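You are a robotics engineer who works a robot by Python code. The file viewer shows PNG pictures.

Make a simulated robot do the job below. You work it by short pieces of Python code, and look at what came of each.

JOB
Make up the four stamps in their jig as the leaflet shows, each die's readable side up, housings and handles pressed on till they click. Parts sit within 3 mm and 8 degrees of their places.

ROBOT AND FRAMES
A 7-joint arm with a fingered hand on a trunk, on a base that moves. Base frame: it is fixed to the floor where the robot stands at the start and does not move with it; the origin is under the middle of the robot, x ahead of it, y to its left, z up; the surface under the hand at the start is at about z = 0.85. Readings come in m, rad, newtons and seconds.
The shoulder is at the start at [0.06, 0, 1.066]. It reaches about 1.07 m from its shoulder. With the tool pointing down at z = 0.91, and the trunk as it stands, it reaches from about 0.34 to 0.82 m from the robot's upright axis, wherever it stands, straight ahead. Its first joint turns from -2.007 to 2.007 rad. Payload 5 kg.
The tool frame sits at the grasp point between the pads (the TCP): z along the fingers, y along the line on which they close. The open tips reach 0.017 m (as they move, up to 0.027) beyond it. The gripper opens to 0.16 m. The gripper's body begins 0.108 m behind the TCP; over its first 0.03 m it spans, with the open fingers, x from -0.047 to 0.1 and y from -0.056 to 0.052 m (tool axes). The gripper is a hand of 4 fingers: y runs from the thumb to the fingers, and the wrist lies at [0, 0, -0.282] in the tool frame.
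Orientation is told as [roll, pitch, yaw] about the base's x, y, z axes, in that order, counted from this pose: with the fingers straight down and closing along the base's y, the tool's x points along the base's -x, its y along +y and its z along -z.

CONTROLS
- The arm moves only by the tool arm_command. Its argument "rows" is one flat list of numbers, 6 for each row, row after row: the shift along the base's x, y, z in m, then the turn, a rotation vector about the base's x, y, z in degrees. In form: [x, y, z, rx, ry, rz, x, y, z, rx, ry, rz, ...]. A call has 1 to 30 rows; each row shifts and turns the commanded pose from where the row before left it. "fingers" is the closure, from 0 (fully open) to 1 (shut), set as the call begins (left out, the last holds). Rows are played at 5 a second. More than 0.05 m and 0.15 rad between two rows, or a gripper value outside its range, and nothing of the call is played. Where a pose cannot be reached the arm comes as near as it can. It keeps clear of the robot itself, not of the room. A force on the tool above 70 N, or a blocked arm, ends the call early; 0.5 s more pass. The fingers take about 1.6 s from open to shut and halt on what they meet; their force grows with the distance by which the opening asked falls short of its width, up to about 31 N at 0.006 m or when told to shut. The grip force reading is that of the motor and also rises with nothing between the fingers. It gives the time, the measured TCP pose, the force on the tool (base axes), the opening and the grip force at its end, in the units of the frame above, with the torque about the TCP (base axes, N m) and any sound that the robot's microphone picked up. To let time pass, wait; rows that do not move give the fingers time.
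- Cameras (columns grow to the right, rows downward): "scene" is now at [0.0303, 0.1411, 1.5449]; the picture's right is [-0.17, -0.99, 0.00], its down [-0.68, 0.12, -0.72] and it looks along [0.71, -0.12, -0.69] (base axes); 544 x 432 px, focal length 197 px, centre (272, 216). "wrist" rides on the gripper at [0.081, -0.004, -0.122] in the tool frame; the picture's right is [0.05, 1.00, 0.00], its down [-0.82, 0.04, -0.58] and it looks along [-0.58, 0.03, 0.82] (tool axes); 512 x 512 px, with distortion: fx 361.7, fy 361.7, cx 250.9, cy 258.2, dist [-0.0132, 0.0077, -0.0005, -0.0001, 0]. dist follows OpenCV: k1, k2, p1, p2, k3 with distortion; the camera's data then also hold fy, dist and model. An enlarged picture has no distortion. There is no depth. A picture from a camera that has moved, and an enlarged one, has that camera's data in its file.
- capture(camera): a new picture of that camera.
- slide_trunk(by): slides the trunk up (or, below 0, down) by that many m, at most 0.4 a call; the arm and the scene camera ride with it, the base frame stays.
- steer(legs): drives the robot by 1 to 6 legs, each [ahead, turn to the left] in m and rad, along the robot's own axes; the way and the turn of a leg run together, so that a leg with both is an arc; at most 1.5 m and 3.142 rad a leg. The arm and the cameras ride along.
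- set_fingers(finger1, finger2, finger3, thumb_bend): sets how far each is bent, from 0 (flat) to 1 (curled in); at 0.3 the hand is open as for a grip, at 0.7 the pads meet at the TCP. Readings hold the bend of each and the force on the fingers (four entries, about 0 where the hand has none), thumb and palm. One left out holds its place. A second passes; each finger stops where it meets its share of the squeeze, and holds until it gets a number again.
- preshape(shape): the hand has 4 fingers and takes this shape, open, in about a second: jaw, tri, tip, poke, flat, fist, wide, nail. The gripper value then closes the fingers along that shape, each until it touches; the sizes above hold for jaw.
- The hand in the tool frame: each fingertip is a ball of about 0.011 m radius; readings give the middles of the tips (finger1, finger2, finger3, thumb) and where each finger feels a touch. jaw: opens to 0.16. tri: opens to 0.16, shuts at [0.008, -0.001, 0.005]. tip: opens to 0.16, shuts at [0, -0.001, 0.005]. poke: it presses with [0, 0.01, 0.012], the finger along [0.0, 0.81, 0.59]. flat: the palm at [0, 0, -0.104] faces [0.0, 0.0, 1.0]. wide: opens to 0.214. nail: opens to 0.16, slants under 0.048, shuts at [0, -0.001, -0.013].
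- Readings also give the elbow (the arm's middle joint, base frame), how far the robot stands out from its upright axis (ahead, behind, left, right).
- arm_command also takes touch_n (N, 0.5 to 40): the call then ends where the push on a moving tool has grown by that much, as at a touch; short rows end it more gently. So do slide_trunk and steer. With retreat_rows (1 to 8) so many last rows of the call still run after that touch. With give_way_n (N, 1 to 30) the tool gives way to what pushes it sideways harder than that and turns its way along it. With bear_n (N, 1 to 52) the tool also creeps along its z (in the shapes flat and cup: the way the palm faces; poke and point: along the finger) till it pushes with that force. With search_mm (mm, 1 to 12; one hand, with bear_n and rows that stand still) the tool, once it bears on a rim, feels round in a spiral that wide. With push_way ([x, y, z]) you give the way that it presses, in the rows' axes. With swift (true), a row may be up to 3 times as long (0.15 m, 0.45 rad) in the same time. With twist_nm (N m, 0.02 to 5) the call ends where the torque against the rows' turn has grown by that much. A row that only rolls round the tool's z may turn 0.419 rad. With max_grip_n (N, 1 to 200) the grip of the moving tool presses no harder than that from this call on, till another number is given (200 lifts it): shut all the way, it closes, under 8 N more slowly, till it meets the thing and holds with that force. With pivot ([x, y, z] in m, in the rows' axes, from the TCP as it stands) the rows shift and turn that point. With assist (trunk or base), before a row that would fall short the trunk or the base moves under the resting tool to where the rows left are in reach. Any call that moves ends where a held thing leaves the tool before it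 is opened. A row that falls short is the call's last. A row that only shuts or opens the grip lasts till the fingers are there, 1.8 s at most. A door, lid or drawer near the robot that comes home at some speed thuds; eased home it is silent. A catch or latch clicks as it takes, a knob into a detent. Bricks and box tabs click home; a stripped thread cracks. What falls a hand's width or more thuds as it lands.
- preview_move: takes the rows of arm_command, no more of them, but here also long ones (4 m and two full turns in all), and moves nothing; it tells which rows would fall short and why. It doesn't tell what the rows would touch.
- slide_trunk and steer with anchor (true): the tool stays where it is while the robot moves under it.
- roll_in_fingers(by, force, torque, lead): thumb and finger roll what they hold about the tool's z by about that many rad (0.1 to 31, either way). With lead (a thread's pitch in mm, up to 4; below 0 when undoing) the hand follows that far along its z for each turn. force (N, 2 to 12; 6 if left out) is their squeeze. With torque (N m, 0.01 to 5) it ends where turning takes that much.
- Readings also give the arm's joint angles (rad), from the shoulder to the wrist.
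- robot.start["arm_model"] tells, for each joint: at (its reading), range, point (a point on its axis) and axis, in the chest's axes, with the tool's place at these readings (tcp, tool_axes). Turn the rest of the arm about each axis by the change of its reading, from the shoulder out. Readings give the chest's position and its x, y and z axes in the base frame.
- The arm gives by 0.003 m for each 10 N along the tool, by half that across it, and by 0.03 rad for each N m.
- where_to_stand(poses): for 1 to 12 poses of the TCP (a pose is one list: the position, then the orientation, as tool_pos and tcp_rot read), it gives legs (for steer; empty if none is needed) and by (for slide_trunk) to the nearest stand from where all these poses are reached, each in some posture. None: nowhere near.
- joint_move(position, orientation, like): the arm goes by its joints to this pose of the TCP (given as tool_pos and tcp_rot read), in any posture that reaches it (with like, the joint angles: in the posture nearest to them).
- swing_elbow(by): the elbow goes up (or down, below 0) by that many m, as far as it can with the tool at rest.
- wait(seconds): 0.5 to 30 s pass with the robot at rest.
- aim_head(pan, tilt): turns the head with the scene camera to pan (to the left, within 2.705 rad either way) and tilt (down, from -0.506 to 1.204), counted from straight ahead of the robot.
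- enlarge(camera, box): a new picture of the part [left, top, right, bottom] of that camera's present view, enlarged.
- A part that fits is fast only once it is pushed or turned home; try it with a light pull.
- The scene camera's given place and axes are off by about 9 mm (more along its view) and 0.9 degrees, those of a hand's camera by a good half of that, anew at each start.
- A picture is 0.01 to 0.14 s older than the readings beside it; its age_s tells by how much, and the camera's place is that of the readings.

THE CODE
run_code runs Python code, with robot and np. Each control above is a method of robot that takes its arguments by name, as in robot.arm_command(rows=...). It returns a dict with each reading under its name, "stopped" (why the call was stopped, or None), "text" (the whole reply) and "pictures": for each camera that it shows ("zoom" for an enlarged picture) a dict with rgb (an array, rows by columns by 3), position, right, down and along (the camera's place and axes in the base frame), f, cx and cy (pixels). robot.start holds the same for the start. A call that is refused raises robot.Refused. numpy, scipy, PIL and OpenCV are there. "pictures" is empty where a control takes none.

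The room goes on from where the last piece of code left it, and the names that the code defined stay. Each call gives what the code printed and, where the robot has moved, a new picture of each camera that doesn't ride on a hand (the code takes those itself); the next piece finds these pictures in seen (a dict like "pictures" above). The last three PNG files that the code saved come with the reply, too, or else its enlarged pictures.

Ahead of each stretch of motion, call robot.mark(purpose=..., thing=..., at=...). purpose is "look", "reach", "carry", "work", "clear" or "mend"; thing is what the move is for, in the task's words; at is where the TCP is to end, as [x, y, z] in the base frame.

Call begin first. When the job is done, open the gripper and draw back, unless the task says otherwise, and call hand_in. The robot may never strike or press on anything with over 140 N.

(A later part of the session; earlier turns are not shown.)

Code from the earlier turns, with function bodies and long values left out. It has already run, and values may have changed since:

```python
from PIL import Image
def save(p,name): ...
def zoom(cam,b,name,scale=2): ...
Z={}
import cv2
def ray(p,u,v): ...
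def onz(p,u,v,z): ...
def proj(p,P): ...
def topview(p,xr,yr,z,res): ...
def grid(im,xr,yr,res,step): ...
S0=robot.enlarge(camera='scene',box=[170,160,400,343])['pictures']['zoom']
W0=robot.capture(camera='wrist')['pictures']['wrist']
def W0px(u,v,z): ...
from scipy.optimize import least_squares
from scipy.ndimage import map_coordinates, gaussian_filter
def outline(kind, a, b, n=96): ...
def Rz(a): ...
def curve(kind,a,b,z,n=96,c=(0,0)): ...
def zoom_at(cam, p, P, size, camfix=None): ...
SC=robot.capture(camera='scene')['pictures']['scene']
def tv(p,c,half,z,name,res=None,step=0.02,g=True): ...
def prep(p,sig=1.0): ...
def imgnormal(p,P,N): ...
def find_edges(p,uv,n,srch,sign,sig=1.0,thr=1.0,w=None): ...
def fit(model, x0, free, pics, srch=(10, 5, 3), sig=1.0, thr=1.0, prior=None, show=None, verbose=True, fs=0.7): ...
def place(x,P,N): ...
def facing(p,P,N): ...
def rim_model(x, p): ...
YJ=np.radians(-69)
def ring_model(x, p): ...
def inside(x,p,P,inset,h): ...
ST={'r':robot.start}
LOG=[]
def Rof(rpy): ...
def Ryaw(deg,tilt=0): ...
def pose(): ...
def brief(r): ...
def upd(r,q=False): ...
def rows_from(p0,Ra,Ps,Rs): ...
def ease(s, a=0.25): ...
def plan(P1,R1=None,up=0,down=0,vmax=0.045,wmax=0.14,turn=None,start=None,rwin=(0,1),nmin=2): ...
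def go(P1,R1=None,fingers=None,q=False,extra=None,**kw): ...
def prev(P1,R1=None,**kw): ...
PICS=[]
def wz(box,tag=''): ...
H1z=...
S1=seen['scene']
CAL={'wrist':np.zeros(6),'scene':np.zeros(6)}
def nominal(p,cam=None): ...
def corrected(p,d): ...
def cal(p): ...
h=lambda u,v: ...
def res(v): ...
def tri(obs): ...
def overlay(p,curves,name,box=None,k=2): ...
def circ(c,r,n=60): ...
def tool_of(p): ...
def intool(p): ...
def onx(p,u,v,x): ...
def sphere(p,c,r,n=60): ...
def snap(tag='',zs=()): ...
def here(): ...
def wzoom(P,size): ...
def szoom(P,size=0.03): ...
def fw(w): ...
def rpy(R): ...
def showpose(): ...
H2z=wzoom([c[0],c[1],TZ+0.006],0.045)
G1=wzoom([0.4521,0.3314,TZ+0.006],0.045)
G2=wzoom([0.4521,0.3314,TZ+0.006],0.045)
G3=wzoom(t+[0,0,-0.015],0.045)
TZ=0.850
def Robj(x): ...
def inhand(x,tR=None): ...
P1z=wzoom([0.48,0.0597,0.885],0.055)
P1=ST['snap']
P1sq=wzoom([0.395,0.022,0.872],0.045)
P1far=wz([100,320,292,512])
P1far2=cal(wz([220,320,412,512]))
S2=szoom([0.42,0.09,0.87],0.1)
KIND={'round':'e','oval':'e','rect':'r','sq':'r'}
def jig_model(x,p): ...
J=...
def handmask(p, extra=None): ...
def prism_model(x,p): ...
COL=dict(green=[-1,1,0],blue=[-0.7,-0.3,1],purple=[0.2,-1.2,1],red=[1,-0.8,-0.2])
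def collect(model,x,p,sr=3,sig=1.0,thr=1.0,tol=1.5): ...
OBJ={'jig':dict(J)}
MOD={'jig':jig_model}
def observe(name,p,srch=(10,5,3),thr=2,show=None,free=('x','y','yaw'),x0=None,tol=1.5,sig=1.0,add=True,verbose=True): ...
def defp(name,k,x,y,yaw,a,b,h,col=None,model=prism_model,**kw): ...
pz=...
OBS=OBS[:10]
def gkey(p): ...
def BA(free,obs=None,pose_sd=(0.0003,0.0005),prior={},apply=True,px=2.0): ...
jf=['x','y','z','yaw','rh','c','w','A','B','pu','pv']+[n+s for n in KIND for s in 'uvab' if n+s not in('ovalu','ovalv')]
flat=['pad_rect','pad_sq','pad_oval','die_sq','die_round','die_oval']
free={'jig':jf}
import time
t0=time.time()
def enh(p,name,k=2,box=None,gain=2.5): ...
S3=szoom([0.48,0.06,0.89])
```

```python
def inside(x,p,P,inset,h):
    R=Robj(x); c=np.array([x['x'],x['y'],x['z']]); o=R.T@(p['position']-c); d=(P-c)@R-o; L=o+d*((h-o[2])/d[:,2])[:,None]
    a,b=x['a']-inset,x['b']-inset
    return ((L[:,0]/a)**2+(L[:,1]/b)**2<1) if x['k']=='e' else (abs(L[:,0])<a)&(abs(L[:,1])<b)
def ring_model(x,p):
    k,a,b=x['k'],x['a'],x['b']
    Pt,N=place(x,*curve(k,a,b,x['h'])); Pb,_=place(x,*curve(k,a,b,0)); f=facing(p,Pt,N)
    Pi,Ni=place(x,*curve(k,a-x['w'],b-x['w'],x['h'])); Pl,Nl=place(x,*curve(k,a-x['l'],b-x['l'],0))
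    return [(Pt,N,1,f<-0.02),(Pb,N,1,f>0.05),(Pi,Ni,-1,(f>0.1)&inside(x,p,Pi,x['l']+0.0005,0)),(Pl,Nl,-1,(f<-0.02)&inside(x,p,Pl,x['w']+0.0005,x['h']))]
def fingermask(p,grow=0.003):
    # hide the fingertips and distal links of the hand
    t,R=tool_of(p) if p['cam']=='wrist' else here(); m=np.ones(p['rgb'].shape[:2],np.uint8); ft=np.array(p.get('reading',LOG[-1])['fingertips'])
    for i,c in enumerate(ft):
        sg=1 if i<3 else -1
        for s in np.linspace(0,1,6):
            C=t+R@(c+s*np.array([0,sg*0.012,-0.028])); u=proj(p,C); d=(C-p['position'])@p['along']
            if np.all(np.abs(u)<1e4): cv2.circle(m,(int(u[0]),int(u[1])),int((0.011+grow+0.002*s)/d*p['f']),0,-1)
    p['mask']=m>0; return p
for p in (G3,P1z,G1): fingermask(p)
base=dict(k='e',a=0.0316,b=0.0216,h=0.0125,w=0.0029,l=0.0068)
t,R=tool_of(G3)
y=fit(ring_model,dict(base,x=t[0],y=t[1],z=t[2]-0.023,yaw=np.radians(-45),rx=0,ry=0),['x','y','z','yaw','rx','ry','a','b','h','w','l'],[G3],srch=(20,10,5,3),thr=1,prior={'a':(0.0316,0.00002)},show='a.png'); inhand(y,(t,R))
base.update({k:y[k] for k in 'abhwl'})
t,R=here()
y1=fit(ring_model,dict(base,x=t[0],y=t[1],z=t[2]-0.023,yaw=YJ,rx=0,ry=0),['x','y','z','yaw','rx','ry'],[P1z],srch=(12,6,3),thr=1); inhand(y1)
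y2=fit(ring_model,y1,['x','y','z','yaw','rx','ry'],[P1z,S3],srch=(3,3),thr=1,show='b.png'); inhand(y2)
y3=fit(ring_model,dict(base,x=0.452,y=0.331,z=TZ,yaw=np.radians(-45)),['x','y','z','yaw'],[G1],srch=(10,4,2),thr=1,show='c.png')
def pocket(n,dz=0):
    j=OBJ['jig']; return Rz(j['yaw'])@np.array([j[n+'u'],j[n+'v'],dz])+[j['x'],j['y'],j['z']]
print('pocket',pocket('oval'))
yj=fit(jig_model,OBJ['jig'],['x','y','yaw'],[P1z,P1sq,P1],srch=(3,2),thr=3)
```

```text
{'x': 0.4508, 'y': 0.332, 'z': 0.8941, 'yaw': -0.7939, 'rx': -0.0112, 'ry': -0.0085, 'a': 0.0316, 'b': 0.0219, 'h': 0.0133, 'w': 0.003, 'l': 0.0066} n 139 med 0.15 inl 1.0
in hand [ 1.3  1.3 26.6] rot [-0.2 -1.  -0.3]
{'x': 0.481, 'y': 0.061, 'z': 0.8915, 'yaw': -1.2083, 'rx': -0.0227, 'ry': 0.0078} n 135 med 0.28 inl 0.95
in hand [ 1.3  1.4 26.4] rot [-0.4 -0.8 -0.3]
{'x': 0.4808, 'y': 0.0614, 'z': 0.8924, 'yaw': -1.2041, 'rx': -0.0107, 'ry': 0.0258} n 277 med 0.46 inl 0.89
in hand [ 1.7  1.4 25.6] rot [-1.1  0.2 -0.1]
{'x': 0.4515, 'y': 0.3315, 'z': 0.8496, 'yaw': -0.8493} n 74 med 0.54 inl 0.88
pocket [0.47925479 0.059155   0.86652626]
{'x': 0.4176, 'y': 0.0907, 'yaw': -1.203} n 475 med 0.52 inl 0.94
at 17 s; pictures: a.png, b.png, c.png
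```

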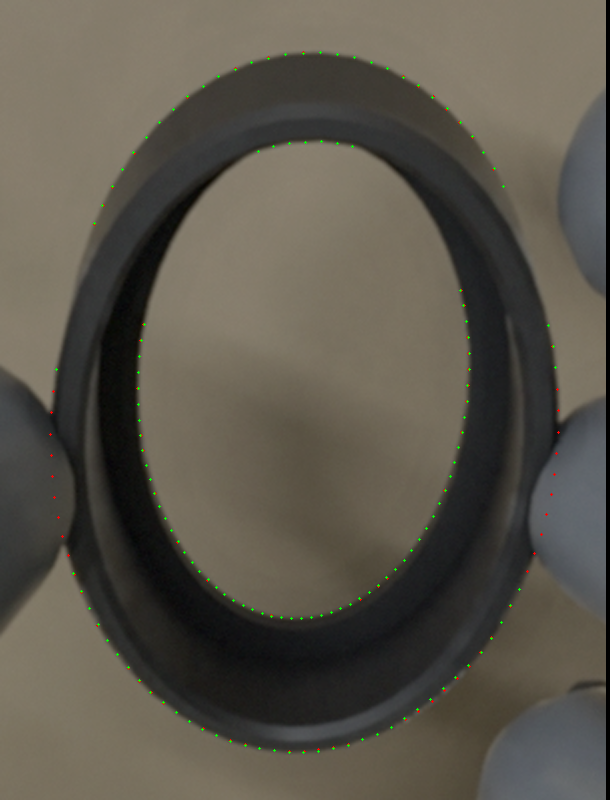

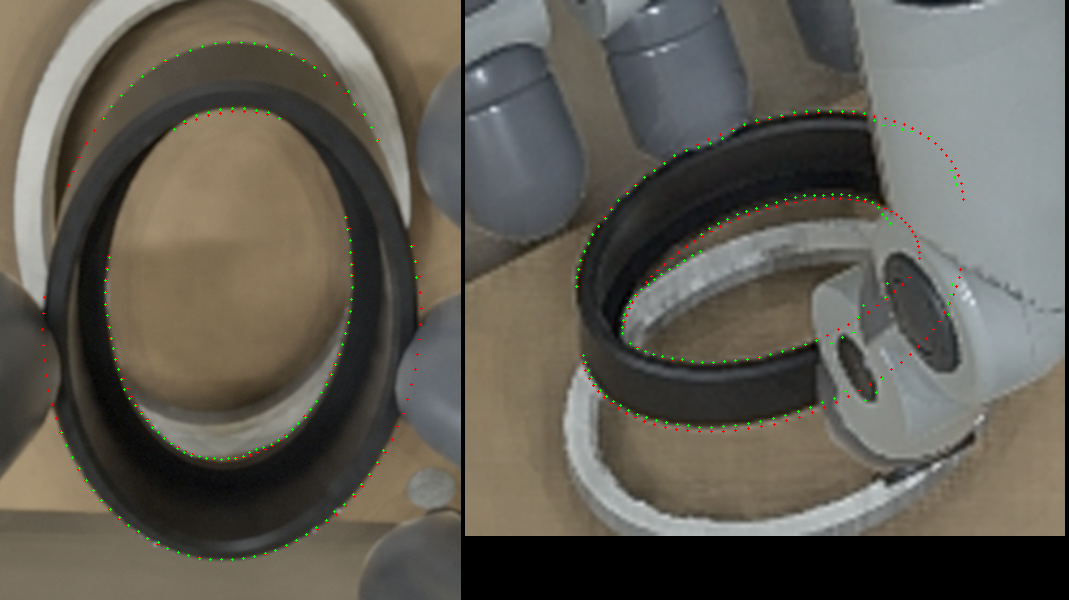

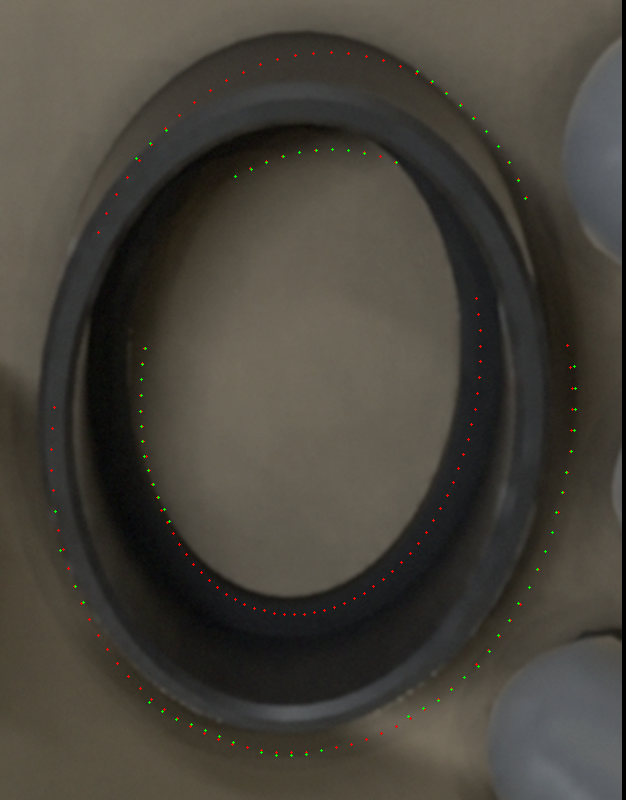

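```python
def coarse(model,x,p,rng=0.004,step=0.0005,yaws=(0,),sig=1.5):
    g=prep(p,sig); gy,gx=np.gradient(g,axis=(0,1)); best=(-1e9,None)
    ds=np.arange(-rng,rng+1e-9,step); D=np.stack(np.meshgrid(ds,ds),-1).reshape(-1,2); D3=np.c_[D,np.zeros(len(D))]
    for dy in yaws:
        y=dict(x,yaw=x['yaw']+np.radians(dy)); sc=np.zeros(len(D))
        for c in model(y,p):
            P,N,sign,vis=c[:4]
            if not vis.any(): continue
            P,N=P[vis],N[vis]; uv,n=imgnormal(p,P,N); w=np.array(c[4],float) if len(c)>4 else np.ones(3)/3
            U=proj(p,P[None]+D3[:,None]); co=[U[...,1],U[...,0]]
            m=sign*(map_coordinates(gx@w,co,order=1)*n[:,0]+map_coordinates(gy@w,co,order=1)*n[:,1])
            sc+=np.tanh(m/x.get('sat',3.0)).sum(1)
        i=sc.argmax()
        if sc[i]>best[0]: best=(sc[i],dict(y,x=x['x']+D[i,0],y=x['y']+D[i,1]))
    return best[1]
base['a']-=0.0001; base['b']-=0.0001
IH=(np.array([0.0015,0.0014,0.026]),inhand(y2)[1])
def tool_for(Pobj,yaw,IH):
    R=Rz(yaw)@IH[1].T; return np.array(Pobj)-R@IH[0],R
pk=pocket('oval')+[-0.0005,-0.0003,0]
R1=Ryaw(-68.9); T=pk+[0,0,0.0085]-R1@IH[0]
r=go(T,R1,start=here(),vmax=0.01)
showpose(); t,R=here(); print('ring',t+R@IH[0],'pocket',pk)
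Pz=wzoom(pk+[0,0,0.01],0.05); fingermask(Pz); Sz=szoom(pk+[0,0,0.01])
o=t+R@IH[0]
y2=fit(ring_model,dict(base,x=o[0],y=o[1],z=o[2],yaw=YJ,rx=0,ry=0),['x','y','z','yaw','rx','ry'],[Pz,Sz],srch=(5,3),thr=1,show='b.png'); inhand(y2)
yj=fit(jig_model,dict(OBJ['jig'],inner=False),['x','y','yaw'],[Pz,ST['snap']],srch=(4,2),thr=3,show='a.png')
```

```text
in hand [ 1.7  1.4 25.6] rot [-1.1  0.2 -0.1]
time_s=18.5 tool_pos=[0.4783, 0.0576, 0.9007] tcp_rot=[0.006, -0.001, -1.202] ft_force=[-0.2, -0.1, 0.1] ft_torque=[0.0, 0.03, 0.02] width=0.0532 finger_force=3.6  
   > touch: [-, [0.0012, 0.0236, 0.0111], -, [0.0005, -0.0205, 0.0099]]
   > joints allow a turn about the tool's z of: [3.491, -3.142]
cam-derived [0.4784 0.0569 0.9017] [  0.3   -0.21 -68.97] | read [0.4783, 0.0576, 0.9007] [  0.34  -0.06 -68.87]
ring [0.47928925 0.05879721 0.87572379] pocket [0.47875479 0.058855   0.86652626]
{'x': 0.479, 'y': 0.0596, 'z': 0.8769, 'yaw': -1.2112, 'rx': -0.0153, 'ry': 0.0046} n 246 med 0.48 inl 0.86
in hand [ 2.3  1.4 24.8] rot [-0.9 -0.5 -0.4]
{'x': 0.4181, 'y': 0.0909, 'yaw': -1.2075} n 128 med 0.19 inl 0.98
at 18 s; pictures: scene, b.png, a.png
```

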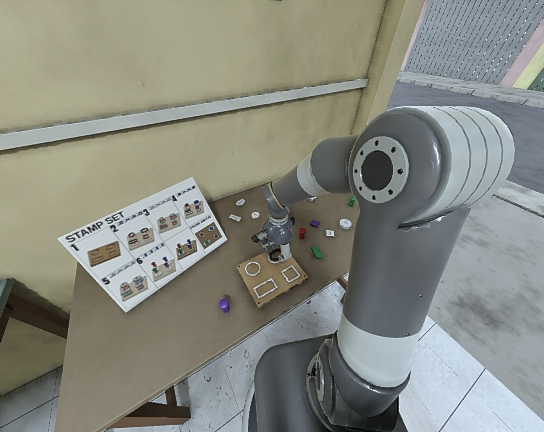

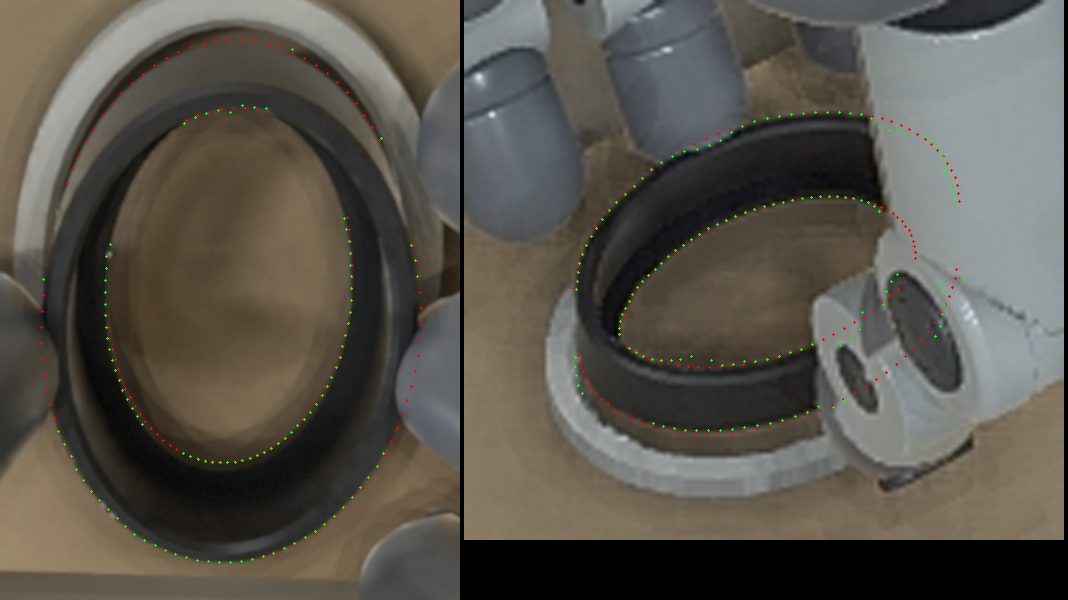

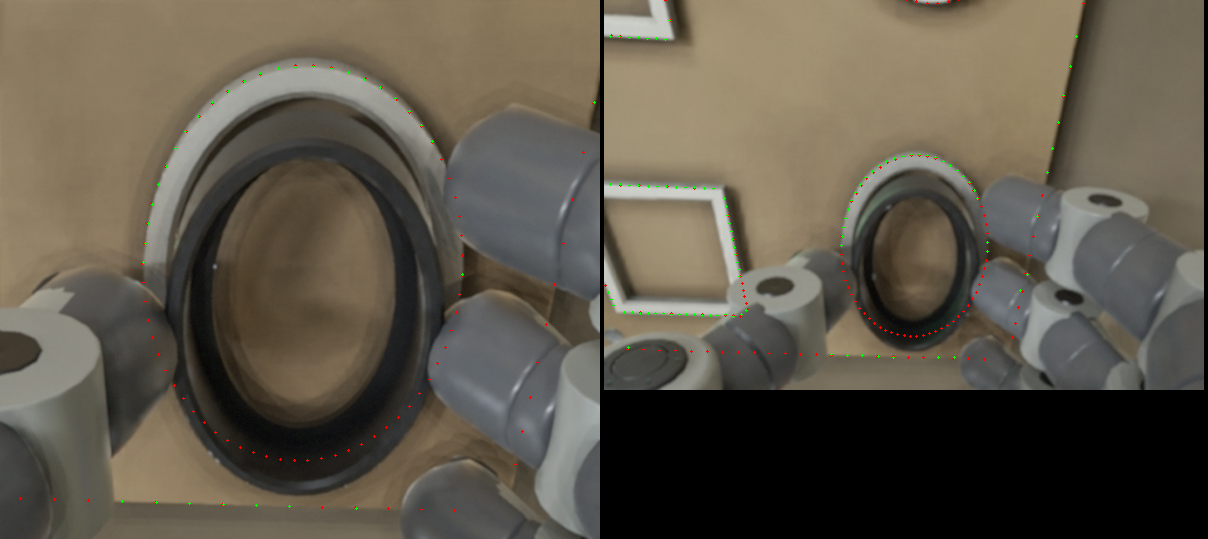

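```python
r=upd(robot.arm_command(rows=[0,0,-0.003,0,0,0]*2+[0,0,-0.0015,0,0,0]*4,touch_n=2.0)); print(r['finger forces'],r['fingertips'])
showpose(); t,R=here(); print('ring',t+R@IH[0])
Pz=wzoom(pk+[0,0,0.01],0.05); save(Pz,'a.png'); Sz=szoom(pk+[0,0,0.01]); enh(Sz,'b.png',k=4,box=(160,120,390,310),gain=1.4)
```

```text
time_s=20.1 tool_pos=[0.4792, 0.0583, 0.8934] tcp_rot=[0.006, -0.001, -1.202] ft_force=[0.2, 0.0, 1.4] ft_torque=[0.01, 0.0, -0.01] width=0.0532 finger_force=3.9 STOP: stopped in row 6: the force on the tool changed by as much as was asked; the commanded pose now lies on the row's line, as far along as the tool got
   > touch: [-, [0.0015, 0.0236, 0.0112], -, [0.0004, -0.0207, 0.0101]]
   > joints allow a turn about the tool's z of: [3.491, -3.142]
   > stopped in row 6: the force on the tool changed by as much as was asked; the commanded pose now lies on the row's line, as far along as the tool got
[0.0, 3.6, 0.1, 0.0, 3.7, 0.0] [[0.0298, 0.0302, 0.0062], [-0.0003, 0.0322, 0.0108], [-0.03, 0.0302, 0.0061], [0.0003, -0.0301, 0.0094]]
cam-derived [0.4801 0.0569 0.8928] [  0.43  -0.07 -68.79] | read [0.4792, 0.0583, 0.8934] [  0.34  -0.06 -68.87]
ring [0.48110644 0.05887593 0.86684043]
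at 20 s; pictures: scene, a.png, b.png
```

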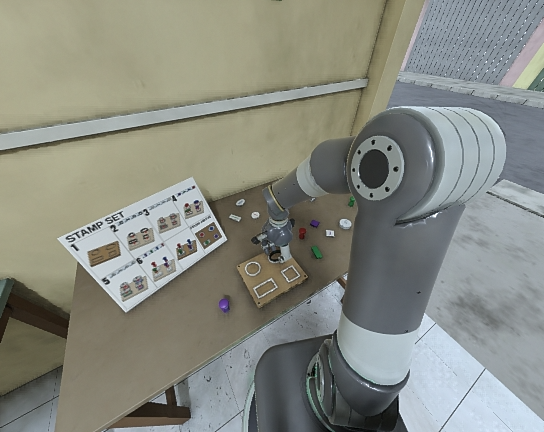

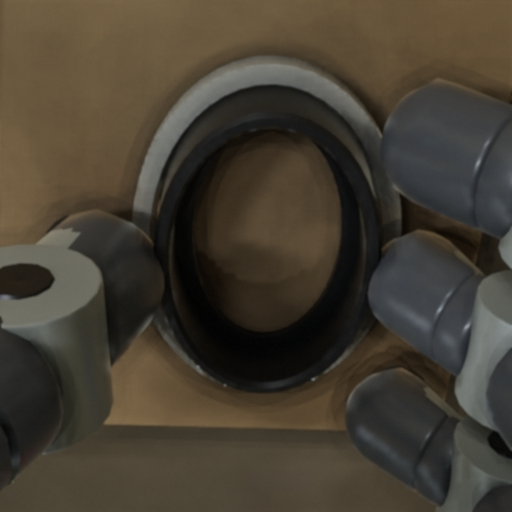

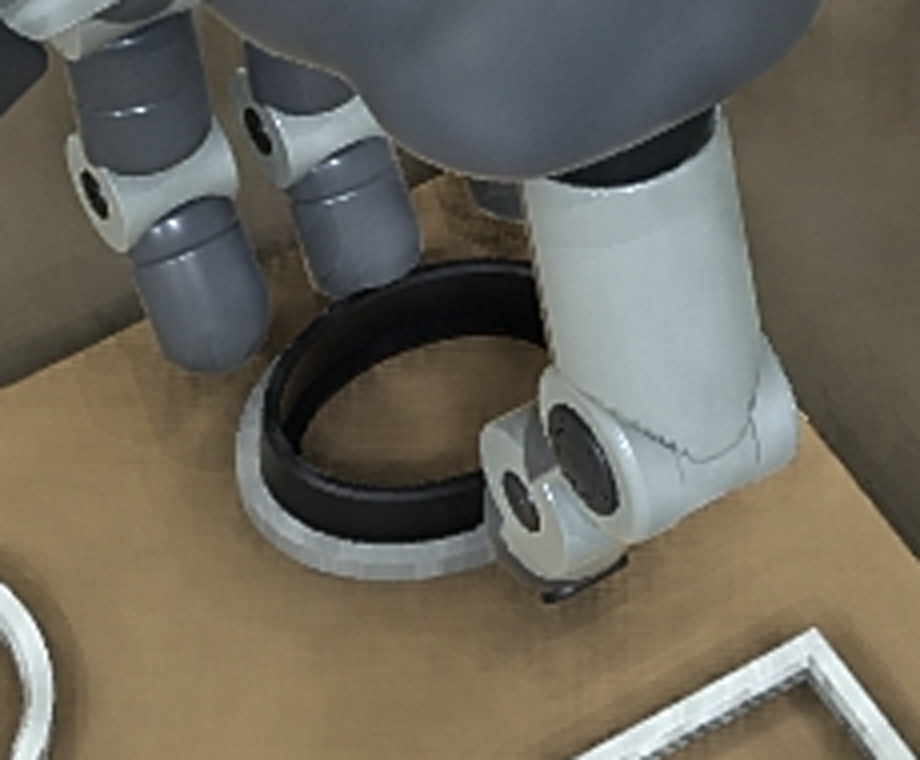

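```python
robot.mark(purpose='clear',thing='oval ring',at=[0.48,0.058,0.97])
rows=[0,0,0,0,0,0, 0,0,0,0,0,0, 0,0,0.006,0,0,0, 0,0,0.018,0,0,0, 0,0,0.028,0,0,0, 0,0,0.02,0,0,0, 0,0,0.006,0,0,0]
r=upd(robot.arm_command(rows=rows,fingers=fw(0.06))); print(r['shape'],r['fingertips'])
showpose(); save(ST['snap'],'a.png')
V1=ST['snap']; V1z=wzoom(pk+[0,0,0.01],0.06); save(V1z,'b.png')
y=observe('jig',V1,thr=3,free=('x','y','yaw'))
Z['far']=zoom('scene',[260,165,360,245],'c.png'); cal(Z['far'])
```

```text
time_s=22.9 tool_pos=[0.479, 0.0579, 0.9711] tcp_rot=[0.007, -0.005, -1.201] ft_force=[-0.1, 0.2, -0.1] ft_torque=[-0.01, 0.01, 0.02] width=0.0597 finger_force=0.1  
   > joints allow a turn about the tool's z of: [3.491, -2.618]
tip [[0.0303, 0.1232, -0.0142], [0.0002, 0.0416, 0.0065], [-0.03, 0.1247, -0.0153], [-0.0004, -0.0436, 0.0039]]
cam-derived [0.4794 0.058  0.9719] [  0.41  -0.21 -68.79] | read [0.479, 0.0579, 0.9711] [  0.4   -0.29 -68.81]
jig {'x': 0.419, 'y': 0.0914, 'yaw': -1.203} n 321 med 0.27 inl 0.93
at 23 s; pictures: scene, a.png, b.png, c.png
```

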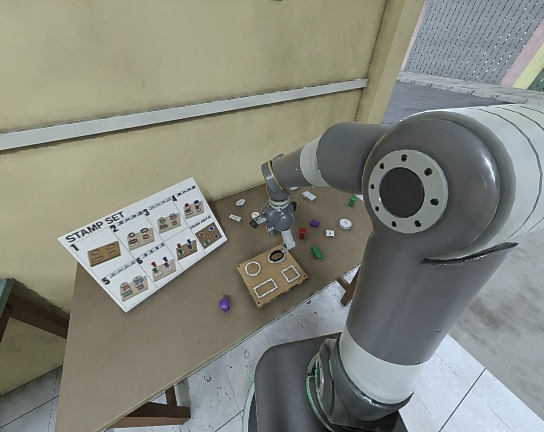

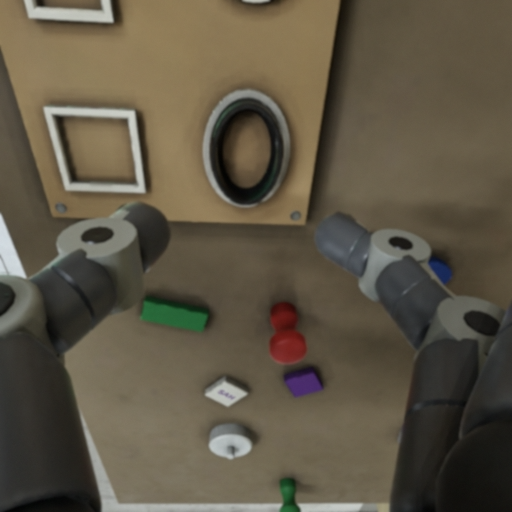

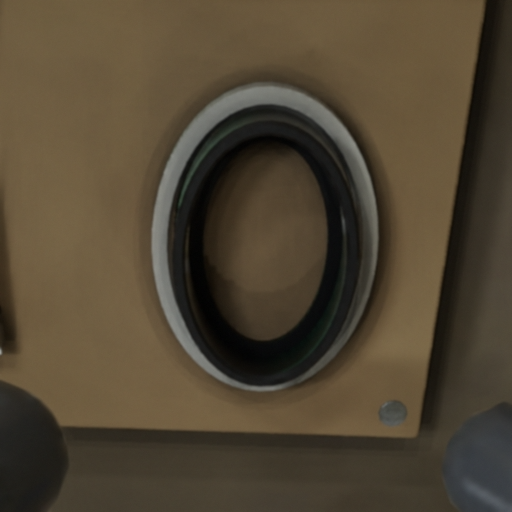

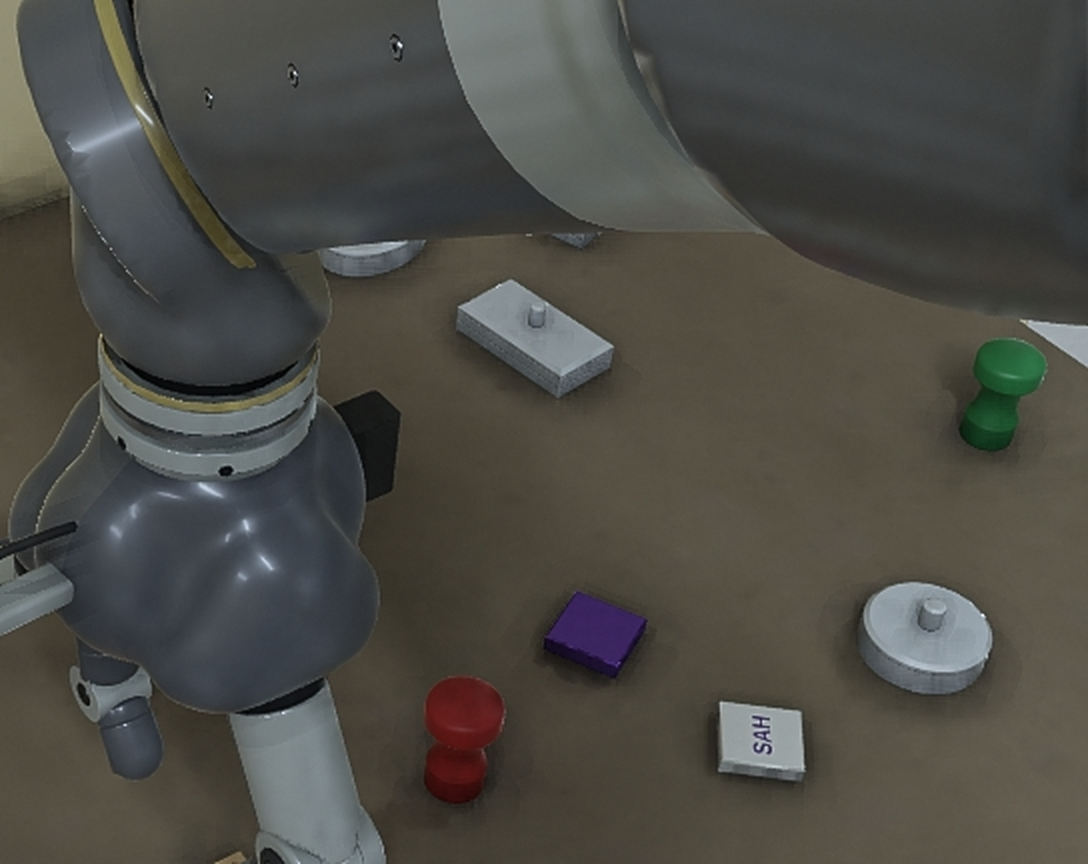

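```python
for p in list(Z.values())+[pz,S0,W0]: cal(p)
pzb=cal(robot.enlarge(camera='scene',box=[220,300,440,432])['pictures']['zoom'])
RD=dict(h=0.0133,w=0.003,l=0.0066)
defp('ring_round','e',0.947,0.0,0,0.0235,0.0235,RD['h'],model=ring_model,w=0.003,l=0.0066)
defp('ring_rect','r',0.832,-0.023,-108,0.0326,0.0156,RD['h'],model=ring_model,w=0.003,l=0.0066)
defp('ring_sq','r',1.07,-0.30,0,0.0206,0.0206,RD['h'],model=ring_model,w=0.003,l=0.0066)
defp('die_rect','r',0.752,0.22,55,0.029,0.012,0.006)
defp('h_rect','r',0.842,-0.193,30,0.035,0.018,0.014)
defp('h_sq','r',0.955,-0.248,35,0.023,0.023,0.014)
defp('h_oval','e',0.942,-0.132,-35,0.034,0.024,0.014)
defp('h_round','e',0.61,-0.305,0,0.027,0.027,0.014)
def locate(n,p,rng=0.012,yaws=range(-30,31,5),step=0.001,srch=(4,3),thr=1,show=None,free=('x','y','yaw'),x0=None,sig=1.0,verbose=True):
    cal(p); x=x0 or OBJ[n]
    if x['k']=='e' and abs(x['a']-x['b'])<0.001: yaws=(0,)
    y=coarse(MOD[n],x,p,rng,step,yaws,sig=sig*1.5)
    return observe(n,p,srch=srch,thr=thr,show=show,free=free,x0=y,add=False,sig=sig,verbose=verbose)
for n,p in [('ring_round',Z['wa']),('ring_rect',Z['wa']),('ring_sq',Z['wa']),('die_rect',Z['a']),('h_rect',Z['wa']),('h_sq',Z['wa']),('h_oval',Z['wa']),('h_round',Z['b'])]:
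    y=locate(n,p,rng=0.02); OBJ[n]=observe(n,p,srch=(4,3),x0=y,free=('x','y','yaw','a','b','h'),add=False,thr=1)
def ol(x): return np.concatenate([place(x,*curve(x['k'],x['a'],x['b'],z,48))[0] for z in (0,x['h'])])
overlay(Z['wa'],[ol(OBJ[n]) for n in OBJ if n!='jig'],'a.png')
E=np.array([onz(pzb,u/2,v/2,TZ) for u,v in [(0,465),(380,222),(725,5)]]); print('edge',E.round(3))
Wl=np.array([onz(Z['wa'],u/2,v/2,TZ) for u,v in [(168,744),(600,668),(1020,580)]]); print('wall',Wl.round(3))
print('right edge',onz(Z['wa'],36/2,626/2,TZ).round(3))
N2=Rz(OBJ['jig']['yaw'])[:2,1]; T2=Rz(OBJ['jig']['yaw'])[:2,0]
print('edge n',E[:,:2]@N2,'wall n',Wl[:,:2]@N2)
for n,x in OBJ.items(): print(n,'n %.3f t %.3f'%(np.dot([x['x'],x['y']],N2),np.dot([x['x'],x['y']],T2)),'yaw',round(np.degrees(x['yaw'])))
for z in [0.9,0.85,0.8]: print(z,[onz(pzb,u/2,v/2,z)[:2].round(3).tolist() for u,v in [(262,437),(200,490),(170,600),(190,860),(590,372),(635,373)]])
```

```text
ring_round {'x': 0.9449, 'y': -0.0015} n 148 med 0.72 inl 0.94
ring_round {'x': 0.9454, 'y': -0.0013, 'a': 0.0234, 'b': 0.0231, 'h': 0.0118} n 161 med 0.17 inl 0.91
ring_rect {'x': 0.8298, 'y': -0.0228, 'yaw': -1.9614} n 150 med 0.64 inl 0.97
ring_rect {'x': 0.8303, 'y': -0.0225, 'yaw': -1.9668, 'a': 0.033, 'b': 0.0156, 'h': 0.0119} n 162 med 0.28 inl 0.93
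ring_sq {'x': 1.056, 'y': -0.3008, 'yaw': 0.0279} n 144 med 0.61 inl 0.97
ring_sq {'x': 1.0569, 'y': -0.3012, 'yaw': 0.0539, 'a': 0.0205, 'b': 0.0205, 'h': 0.0121} n 147 med 0.18 inl 0.99
die_rect {'x': 0.7464, 'y': 0.2174, 'yaw': 0.975} n 89 med 0.19 inl 1.0
die_rect {'x': 0.7526, 'y': 0.2179, 'yaw': 0.9762, 'a': 0.0291, 'b': 0.012, 'h': -0.0} n 96 med 0.12 inl 1.0
h_rect {'x': 0.8418, 'y': -0.1892, 'yaw': 0.4984} n 96 med 0.87 inl 0.79
h_rect {'x': 0.8435, 'y': -0.1903, 'yaw': 0.498, 'a': 0.0361, 'b': 0.0194, 'h': 0.0129} n 96 med 0.15 inl 1.0
h_sq {'x': 0.9525, 'y': -0.2448, 'yaw': 0.6742} n 96 med 0.75 inl 0.68
h_sq {'x': 0.9543, 'y': -0.246, 'yaw': 0.6779, 'a': 0.0242, 'b': 0.0247, 'h': 0.0127} n 96 med 0.21 inl 1.0
h_oval {'x': 0.9442, 'y': -0.1311, 'yaw': -0.946} n 89 med 0.77 inl 0.73
h_oval {'x': 0.9461, 'y': -0.1321, 'yaw': -0.9115, 'a': 0.0353, 'b': 0.0253, 'h': 0.0129} n 89 med 0.24 inl 1.0
h_round {'x': 0.6103, 'y': -0.2946} n 88 med 0.14 inl 0.99
h_round {'x': 0.6105, 'y': -0.2948, 'a': 0.027, 'b': 0.0271, 'h': 0.0136} n 88 med 0.13 inl 0.99
edge [[ 0.197  0.281  0.85 ]
 [ 0.297  0.023  0.85 ]
 [ 0.42  -0.302  0.85 ]]
wall [[ 1.145 -0.318  0.85 ]
 [ 1.077 -0.119  0.85 ]
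 [ 1.006  0.057  0.85 ]]
right edge [ 1.051 -0.356  0.85 ]
edge n [0.28494113 0.28536914 0.28351177] wall n [0.9552554  0.963079   0.96016426]
jig n 0.423 t 0.065 yaw -69
pad_rect n 0.410 t 0.275 yaw 6
pad_sq n 0.542 t 0.375 yaw -42
pad_oval n 0.619 t 0.223 yaw 27
die_sq n 0.458 t 0.394 yaw -19
die_round n 0.740 t 0.159 yaw 0
die_oval n 0.866 t 0.135 yaw -41
ring_round n 0.882 t 0.340 yaw 0
ring_rect n 0.767 t 0.319 yaw -113
ring_sq n 0.879 t 0.660 yaw 3
die_rect n 0.781 t 0.066 yaw 56
h_rect n 0.719 t 0.480 yaw 29
h_sq n 0.803 t 0.572 yaw 39
h_oval n 0.836 t 0.462 yaw -52
h_round n 0.464 t 0.494 yaw 0
0.9 [[0.174, 0.128], [0.156, 0.165], [0.112, 0.186], [0.022, 0.187], [0.173, -0.065], [0.168, -0.091]]
0.85 [[0.185, 0.126], [0.165, 0.166], [0.118, 0.189], [0.021, 0.189], [0.184, -0.082], [0.179, -0.11]]
0.8 [[0.196, 0.124], [0.174, 0.167], [0.124, 0.191], [0.02, 0.192], [0.195, -0.099], [0.189, -0.129]]
at 23 s; pictures: a.png
```

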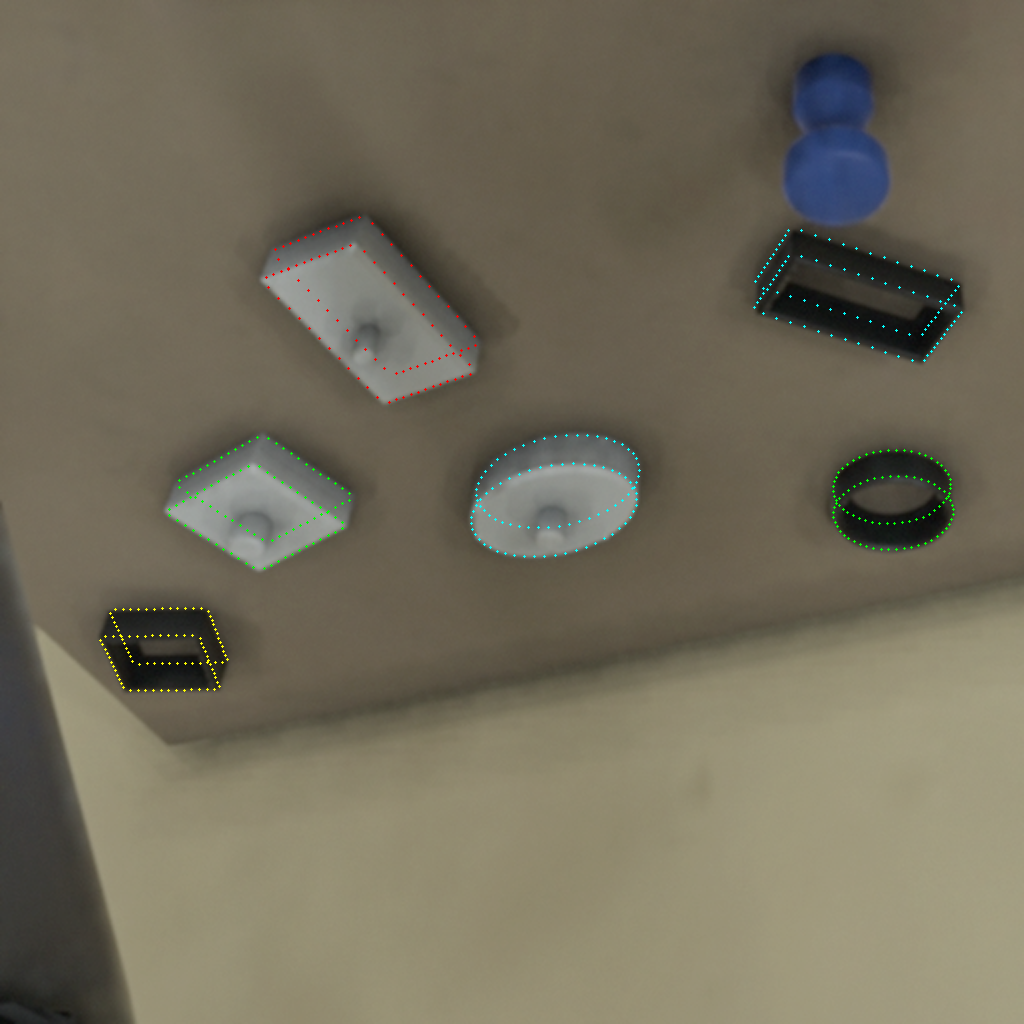

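```python
robot.mark(purpose='reach',thing='rectangular ring',at=[0.62,-0.02,0.971])
r=upd(robot.steer(legs=[[0,-1.204],[0.196,0],[0.102,1.571]])); print(r['text'])
x,y,hd=r['robot x, y, heading']; print('n',np.dot([x,y],N2),'t',np.dot([x,y],T2),np.degrees(hd))
snap('after drive'); save(ST['snap'],'a.png')
```

```text
time_s=31.4 tool_pos=[0.5832, -0.0064, 0.9707] tcp_rot=[0.007, 0.003, -0.857] ft_force=[-0.1, 0.1, 0.1] ft_torque=[0.04, -0.02, 0.02] width=0.0597 finger_force=0.1  
time_s: 31.4
tool_pos: [0.5832, -0.0064, 0.9707]
tcp_rot: [0.007, 0.003, -0.857]
ft_force: [-0.1, 0.1, 0.1]
ft_torque: [0.04, -0.02, 0.02]
width: 0.0597
finger_force: 0.1
shape: tip
bend: [0.02, 0.55, 0.01, 0.55]
finger forces: [0.0, 0.0, 0.0, 0.1, 0.0, 0.0]
fingertips: [[0.0303, 0.1232, -0.0142], [0.0002, 0.0416, 0.0065], [-0.03, 0.1247, -0.0153], [-0.0004, -0.0436, 0.0039]]
joint angles: [0.291, 0.11, 0.45, 2.087, -0.354, 1.114, -0.487]
elbow: [0.2843, -0.1801, 1.4476]
trunk travel left (down, up): [-0.675, 0.315]
robot x, y, heading: [0.1543, -0.2246, 0.344]
stands out: [0.624, 0.302, 0.345, 0.345]
chest position: [0.1518, -0.2222, 1.0652]
chest axes: [[0.9419, 0.3358, 0.0001], [-0.3358, 0.9419, 0.0], [-0.0001, 0.0, 1.0]]
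head pan, tilt: [-0.171, 0.763]
n 0.06352965676978943 t 0.26498609908958004 19.709748152500318
at 31 s; pictures: scene, a.png
```

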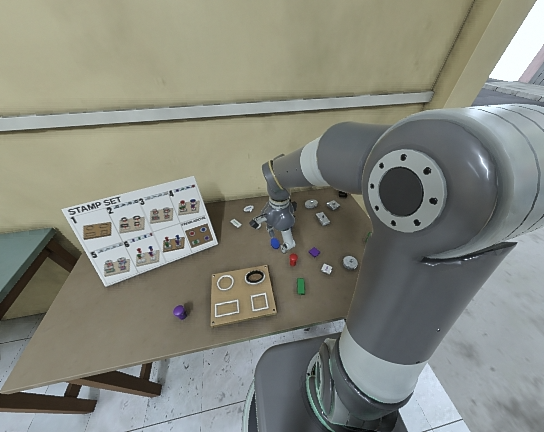

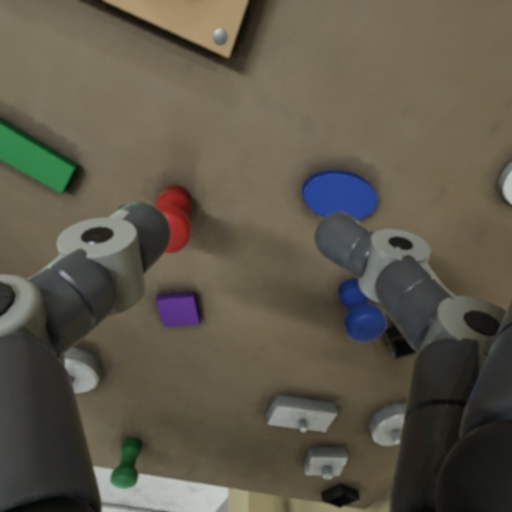

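```python
Z['n1']=cal(zoom('scene',[0,160,230,400],'a.png')); Z['n2']=cal(zoom('scene',[200,170,380,313],'b.png')); Z['n3']=cal(zoom('scene',[290,175,380,247],'c.png'))
Sj=szoom([0.42,0.09,0.87],0.1)
y=observe('jig',Sj,thr=3,free=('x','y','z','yaw'),add=False)
print(OBJ['jig']['x'],OBJ['jig']['y'],OBJ['jig']['z'],OBJ['jig']['yaw'])
AD=ST['snap']
for n in ['pad_oval','pad_sq','h_rect','h_sq']: print((round(OBJ[n]['x'],4),round(OBJ[n]['y'],4)),end=' '); locate(n,AD,rng=0.01,yaws=(0,))
```

```text
jig {'x': 0.4189, 'y': 0.0909, 'z': 0.8663, 'yaw': -1.204} n 588 med 0.18 inl 0.96
0.41807695529227185 0.09103677361367817 0.8665262593927275 -1.2041550565463102
(np.float64(0.658), np.float64(0.0138)) pad_oval {'x': 0.6595, 'y': 0.013, 'yaw': 0.492} n 55 med 0.14 inl 0.96
(np.float64(0.6406), np.float64(-0.1553)) pad_sq {'x': 0.6411, 'y': -0.1568, 'yaw': -0.7406} n 64 med 0.23 inl 1.0
(np.float64(0.8435), np.float64(-0.1903)) h_rect {'x': 0.846, 'y': -0.1915, 'yaw': 0.5002} n 96 med 0.44 inl 0.98
(np.float64(0.9543), np.float64(-0.246)) h_sq {'x': 0.9579, 'y': -0.2486, 'yaw': 0.6608} n 76 med 0.5 inl 0.95
at 31 s; pictures: a.png, b.png, c.png
```

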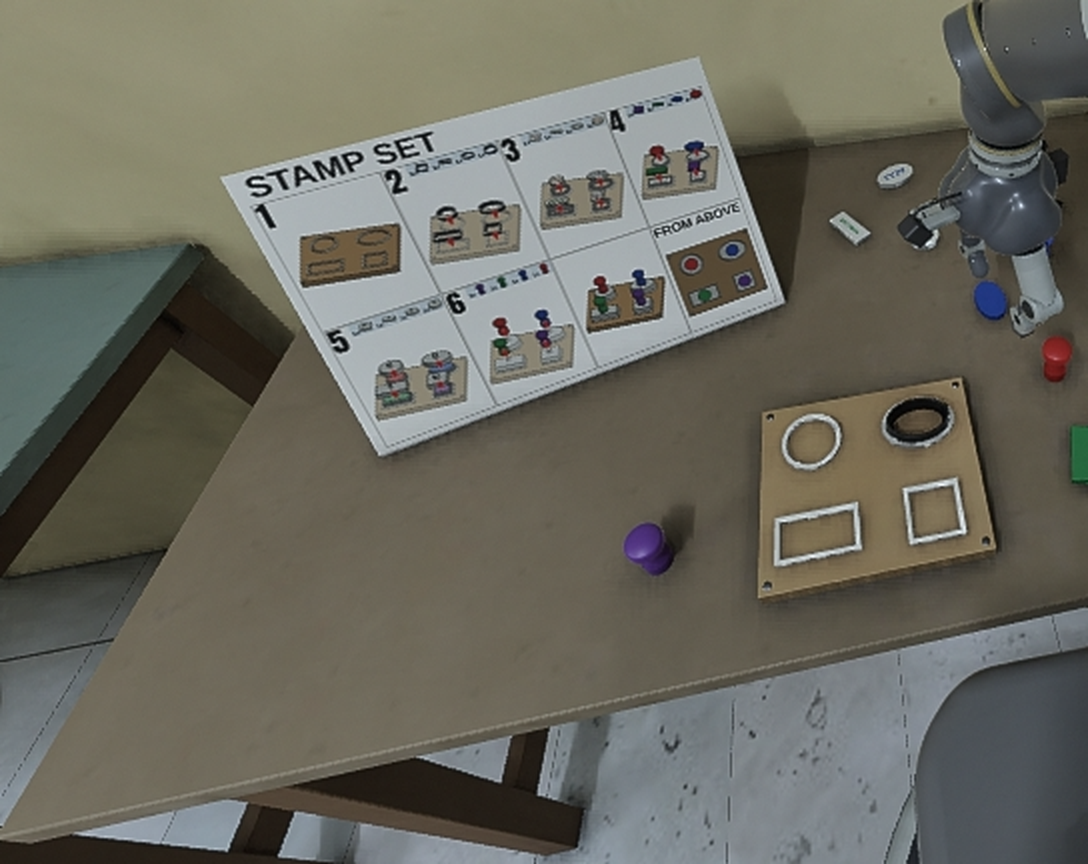

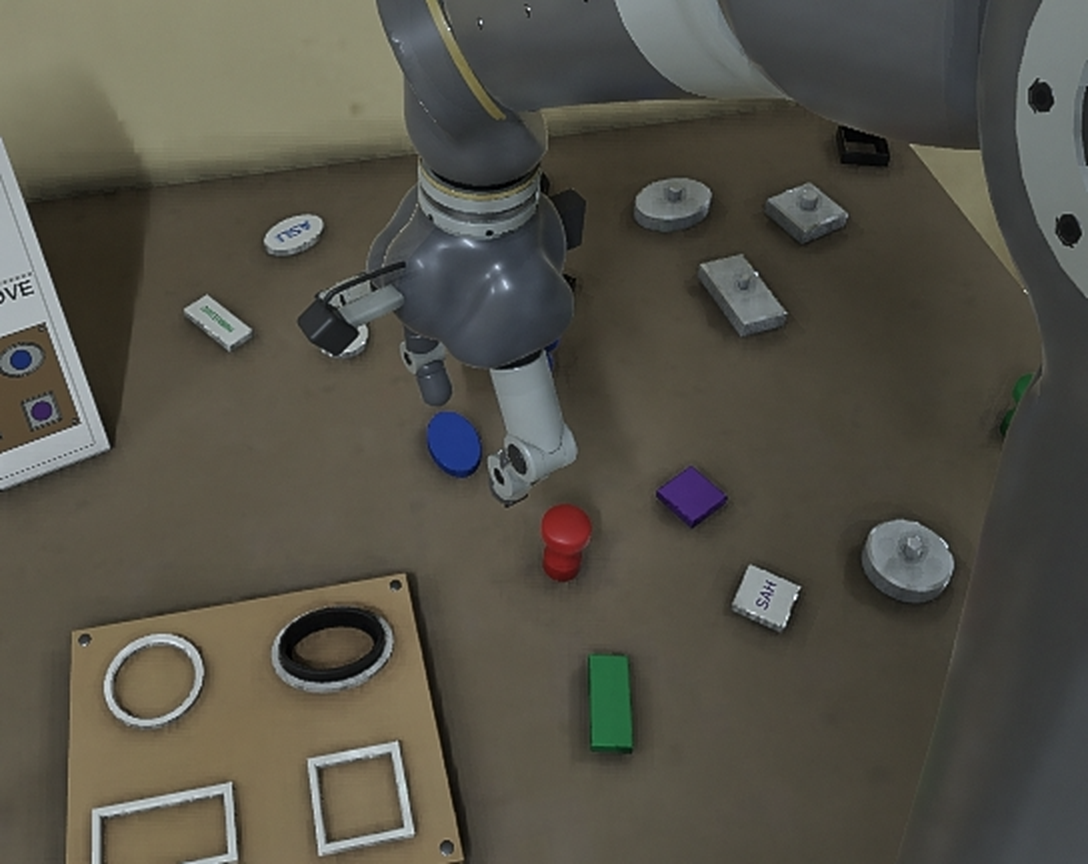

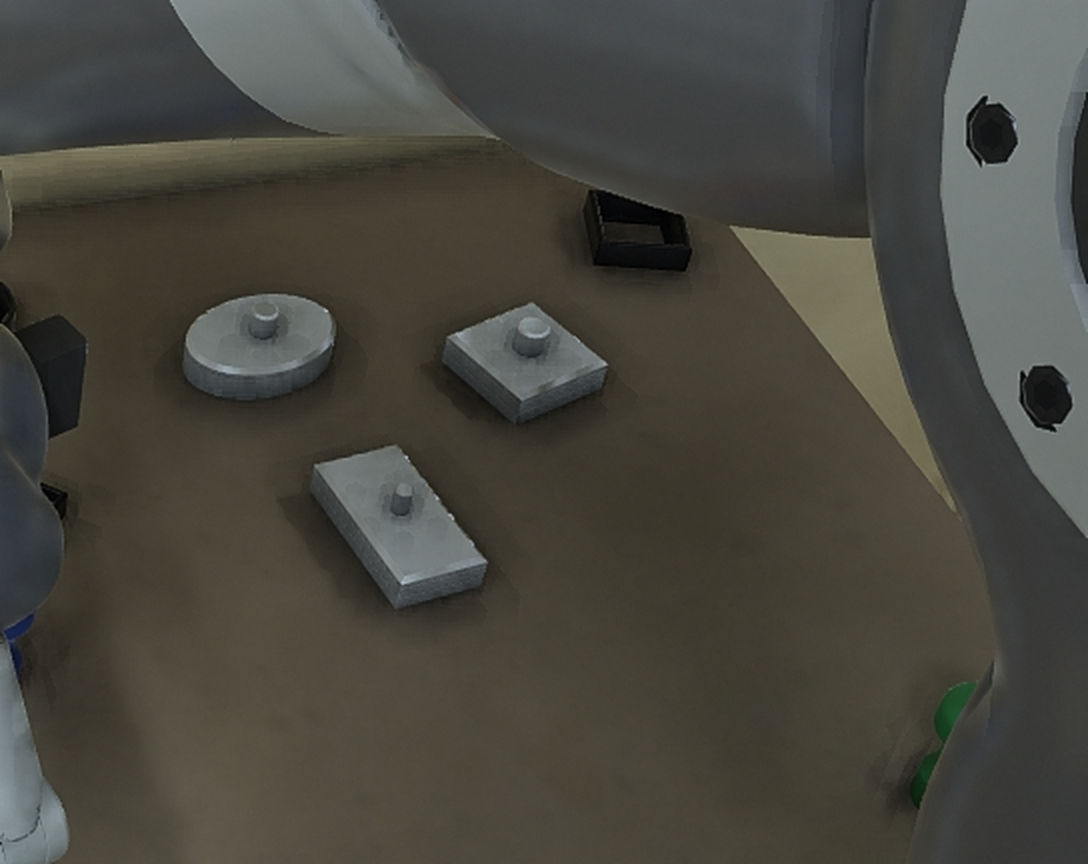

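```python
from scipy.ndimage import label,find_objects
def reds(p):
    a=prep(p,1.0); m=(a[...,0]>1.9*a[...,1])&(a[...,0]>1.7*a[...,2])&(a[...,0]>35); L,n=label(m); out=[]
    for i,s in enumerate(find_objects(L)):
        if (L[s]==i+1).sum()>=6:
            u,v=(s[1].start+s[1].stop)/2,(s[0].start+s[0].stop)/2; out.append((int((L[s]==i+1).sum()),onz(p,u,v,TZ)[:2].round(2).tolist()))
    return out
for i in range(4):
    for j in range(4):
        p=cal(robot.enlarge(camera='scene',box=[i*136,j*108,i*136+136,j*108+108])['pictures']['zoom']); o=reds(p)
        if o: print(i,j,o)
for p in PICS: print(p['tag'],reds(p))
Z['n4']=cal(zoom('scene',[170,165,260,237],'a.png'))
Z['n5']=cal(zoom('scene',[0,190,110,300],'b.png'))
```

```text
0 2 [(29, [0.67, 0.76]), (27, [0.64, 0.73]), (20, [0.47, 0.61]), (26, [0.45, 0.65]), (21, [0.45, 0.59]), (21, [0.43, 0.63])]
1 1 [(57, [1.0, 0.56]), (130, [0.85, 0.55]), (13, [0.86, 0.49]), (12, [0.82, 0.47]), (15, [0.8, 0.52]), (17, [0.78, 0.6]), (20, [0.76, 0.65])]
1 2 [(14, [0.74, 0.57]), (20, [0.72, 0.62]), (24, [0.69, 0.71]), (22, [0.66, 0.68]), (120, [0.65, 0.4]), (34, [0.62, 0.58]), (138, [0.6, 0.49]), (160, [0.53, 0.58]), (20, [0.54, 0.52]), (23, [0.51, 0.51]), (19, [0.49, 0.55])]
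2 2 [(1286, [0.59, -0.07])]
start [(941, [0.59, -0.07])]
ovring_hover [(768, [0.6, -0.12])]
 [(770, [0.6, -0.12])]
 []
 []
 []
 []
 []
 []
 []
 []
 [(2307, [0.59, -0.1])]
 [(2628, [0.6, -0.11])]
 [(2756, [0.6, -0.11])]
 [(1647, [0.59, -0.1])]
after drive [(1552, [0.58, -0.09])]
at 31 s; pictures: a.png, b.png
```

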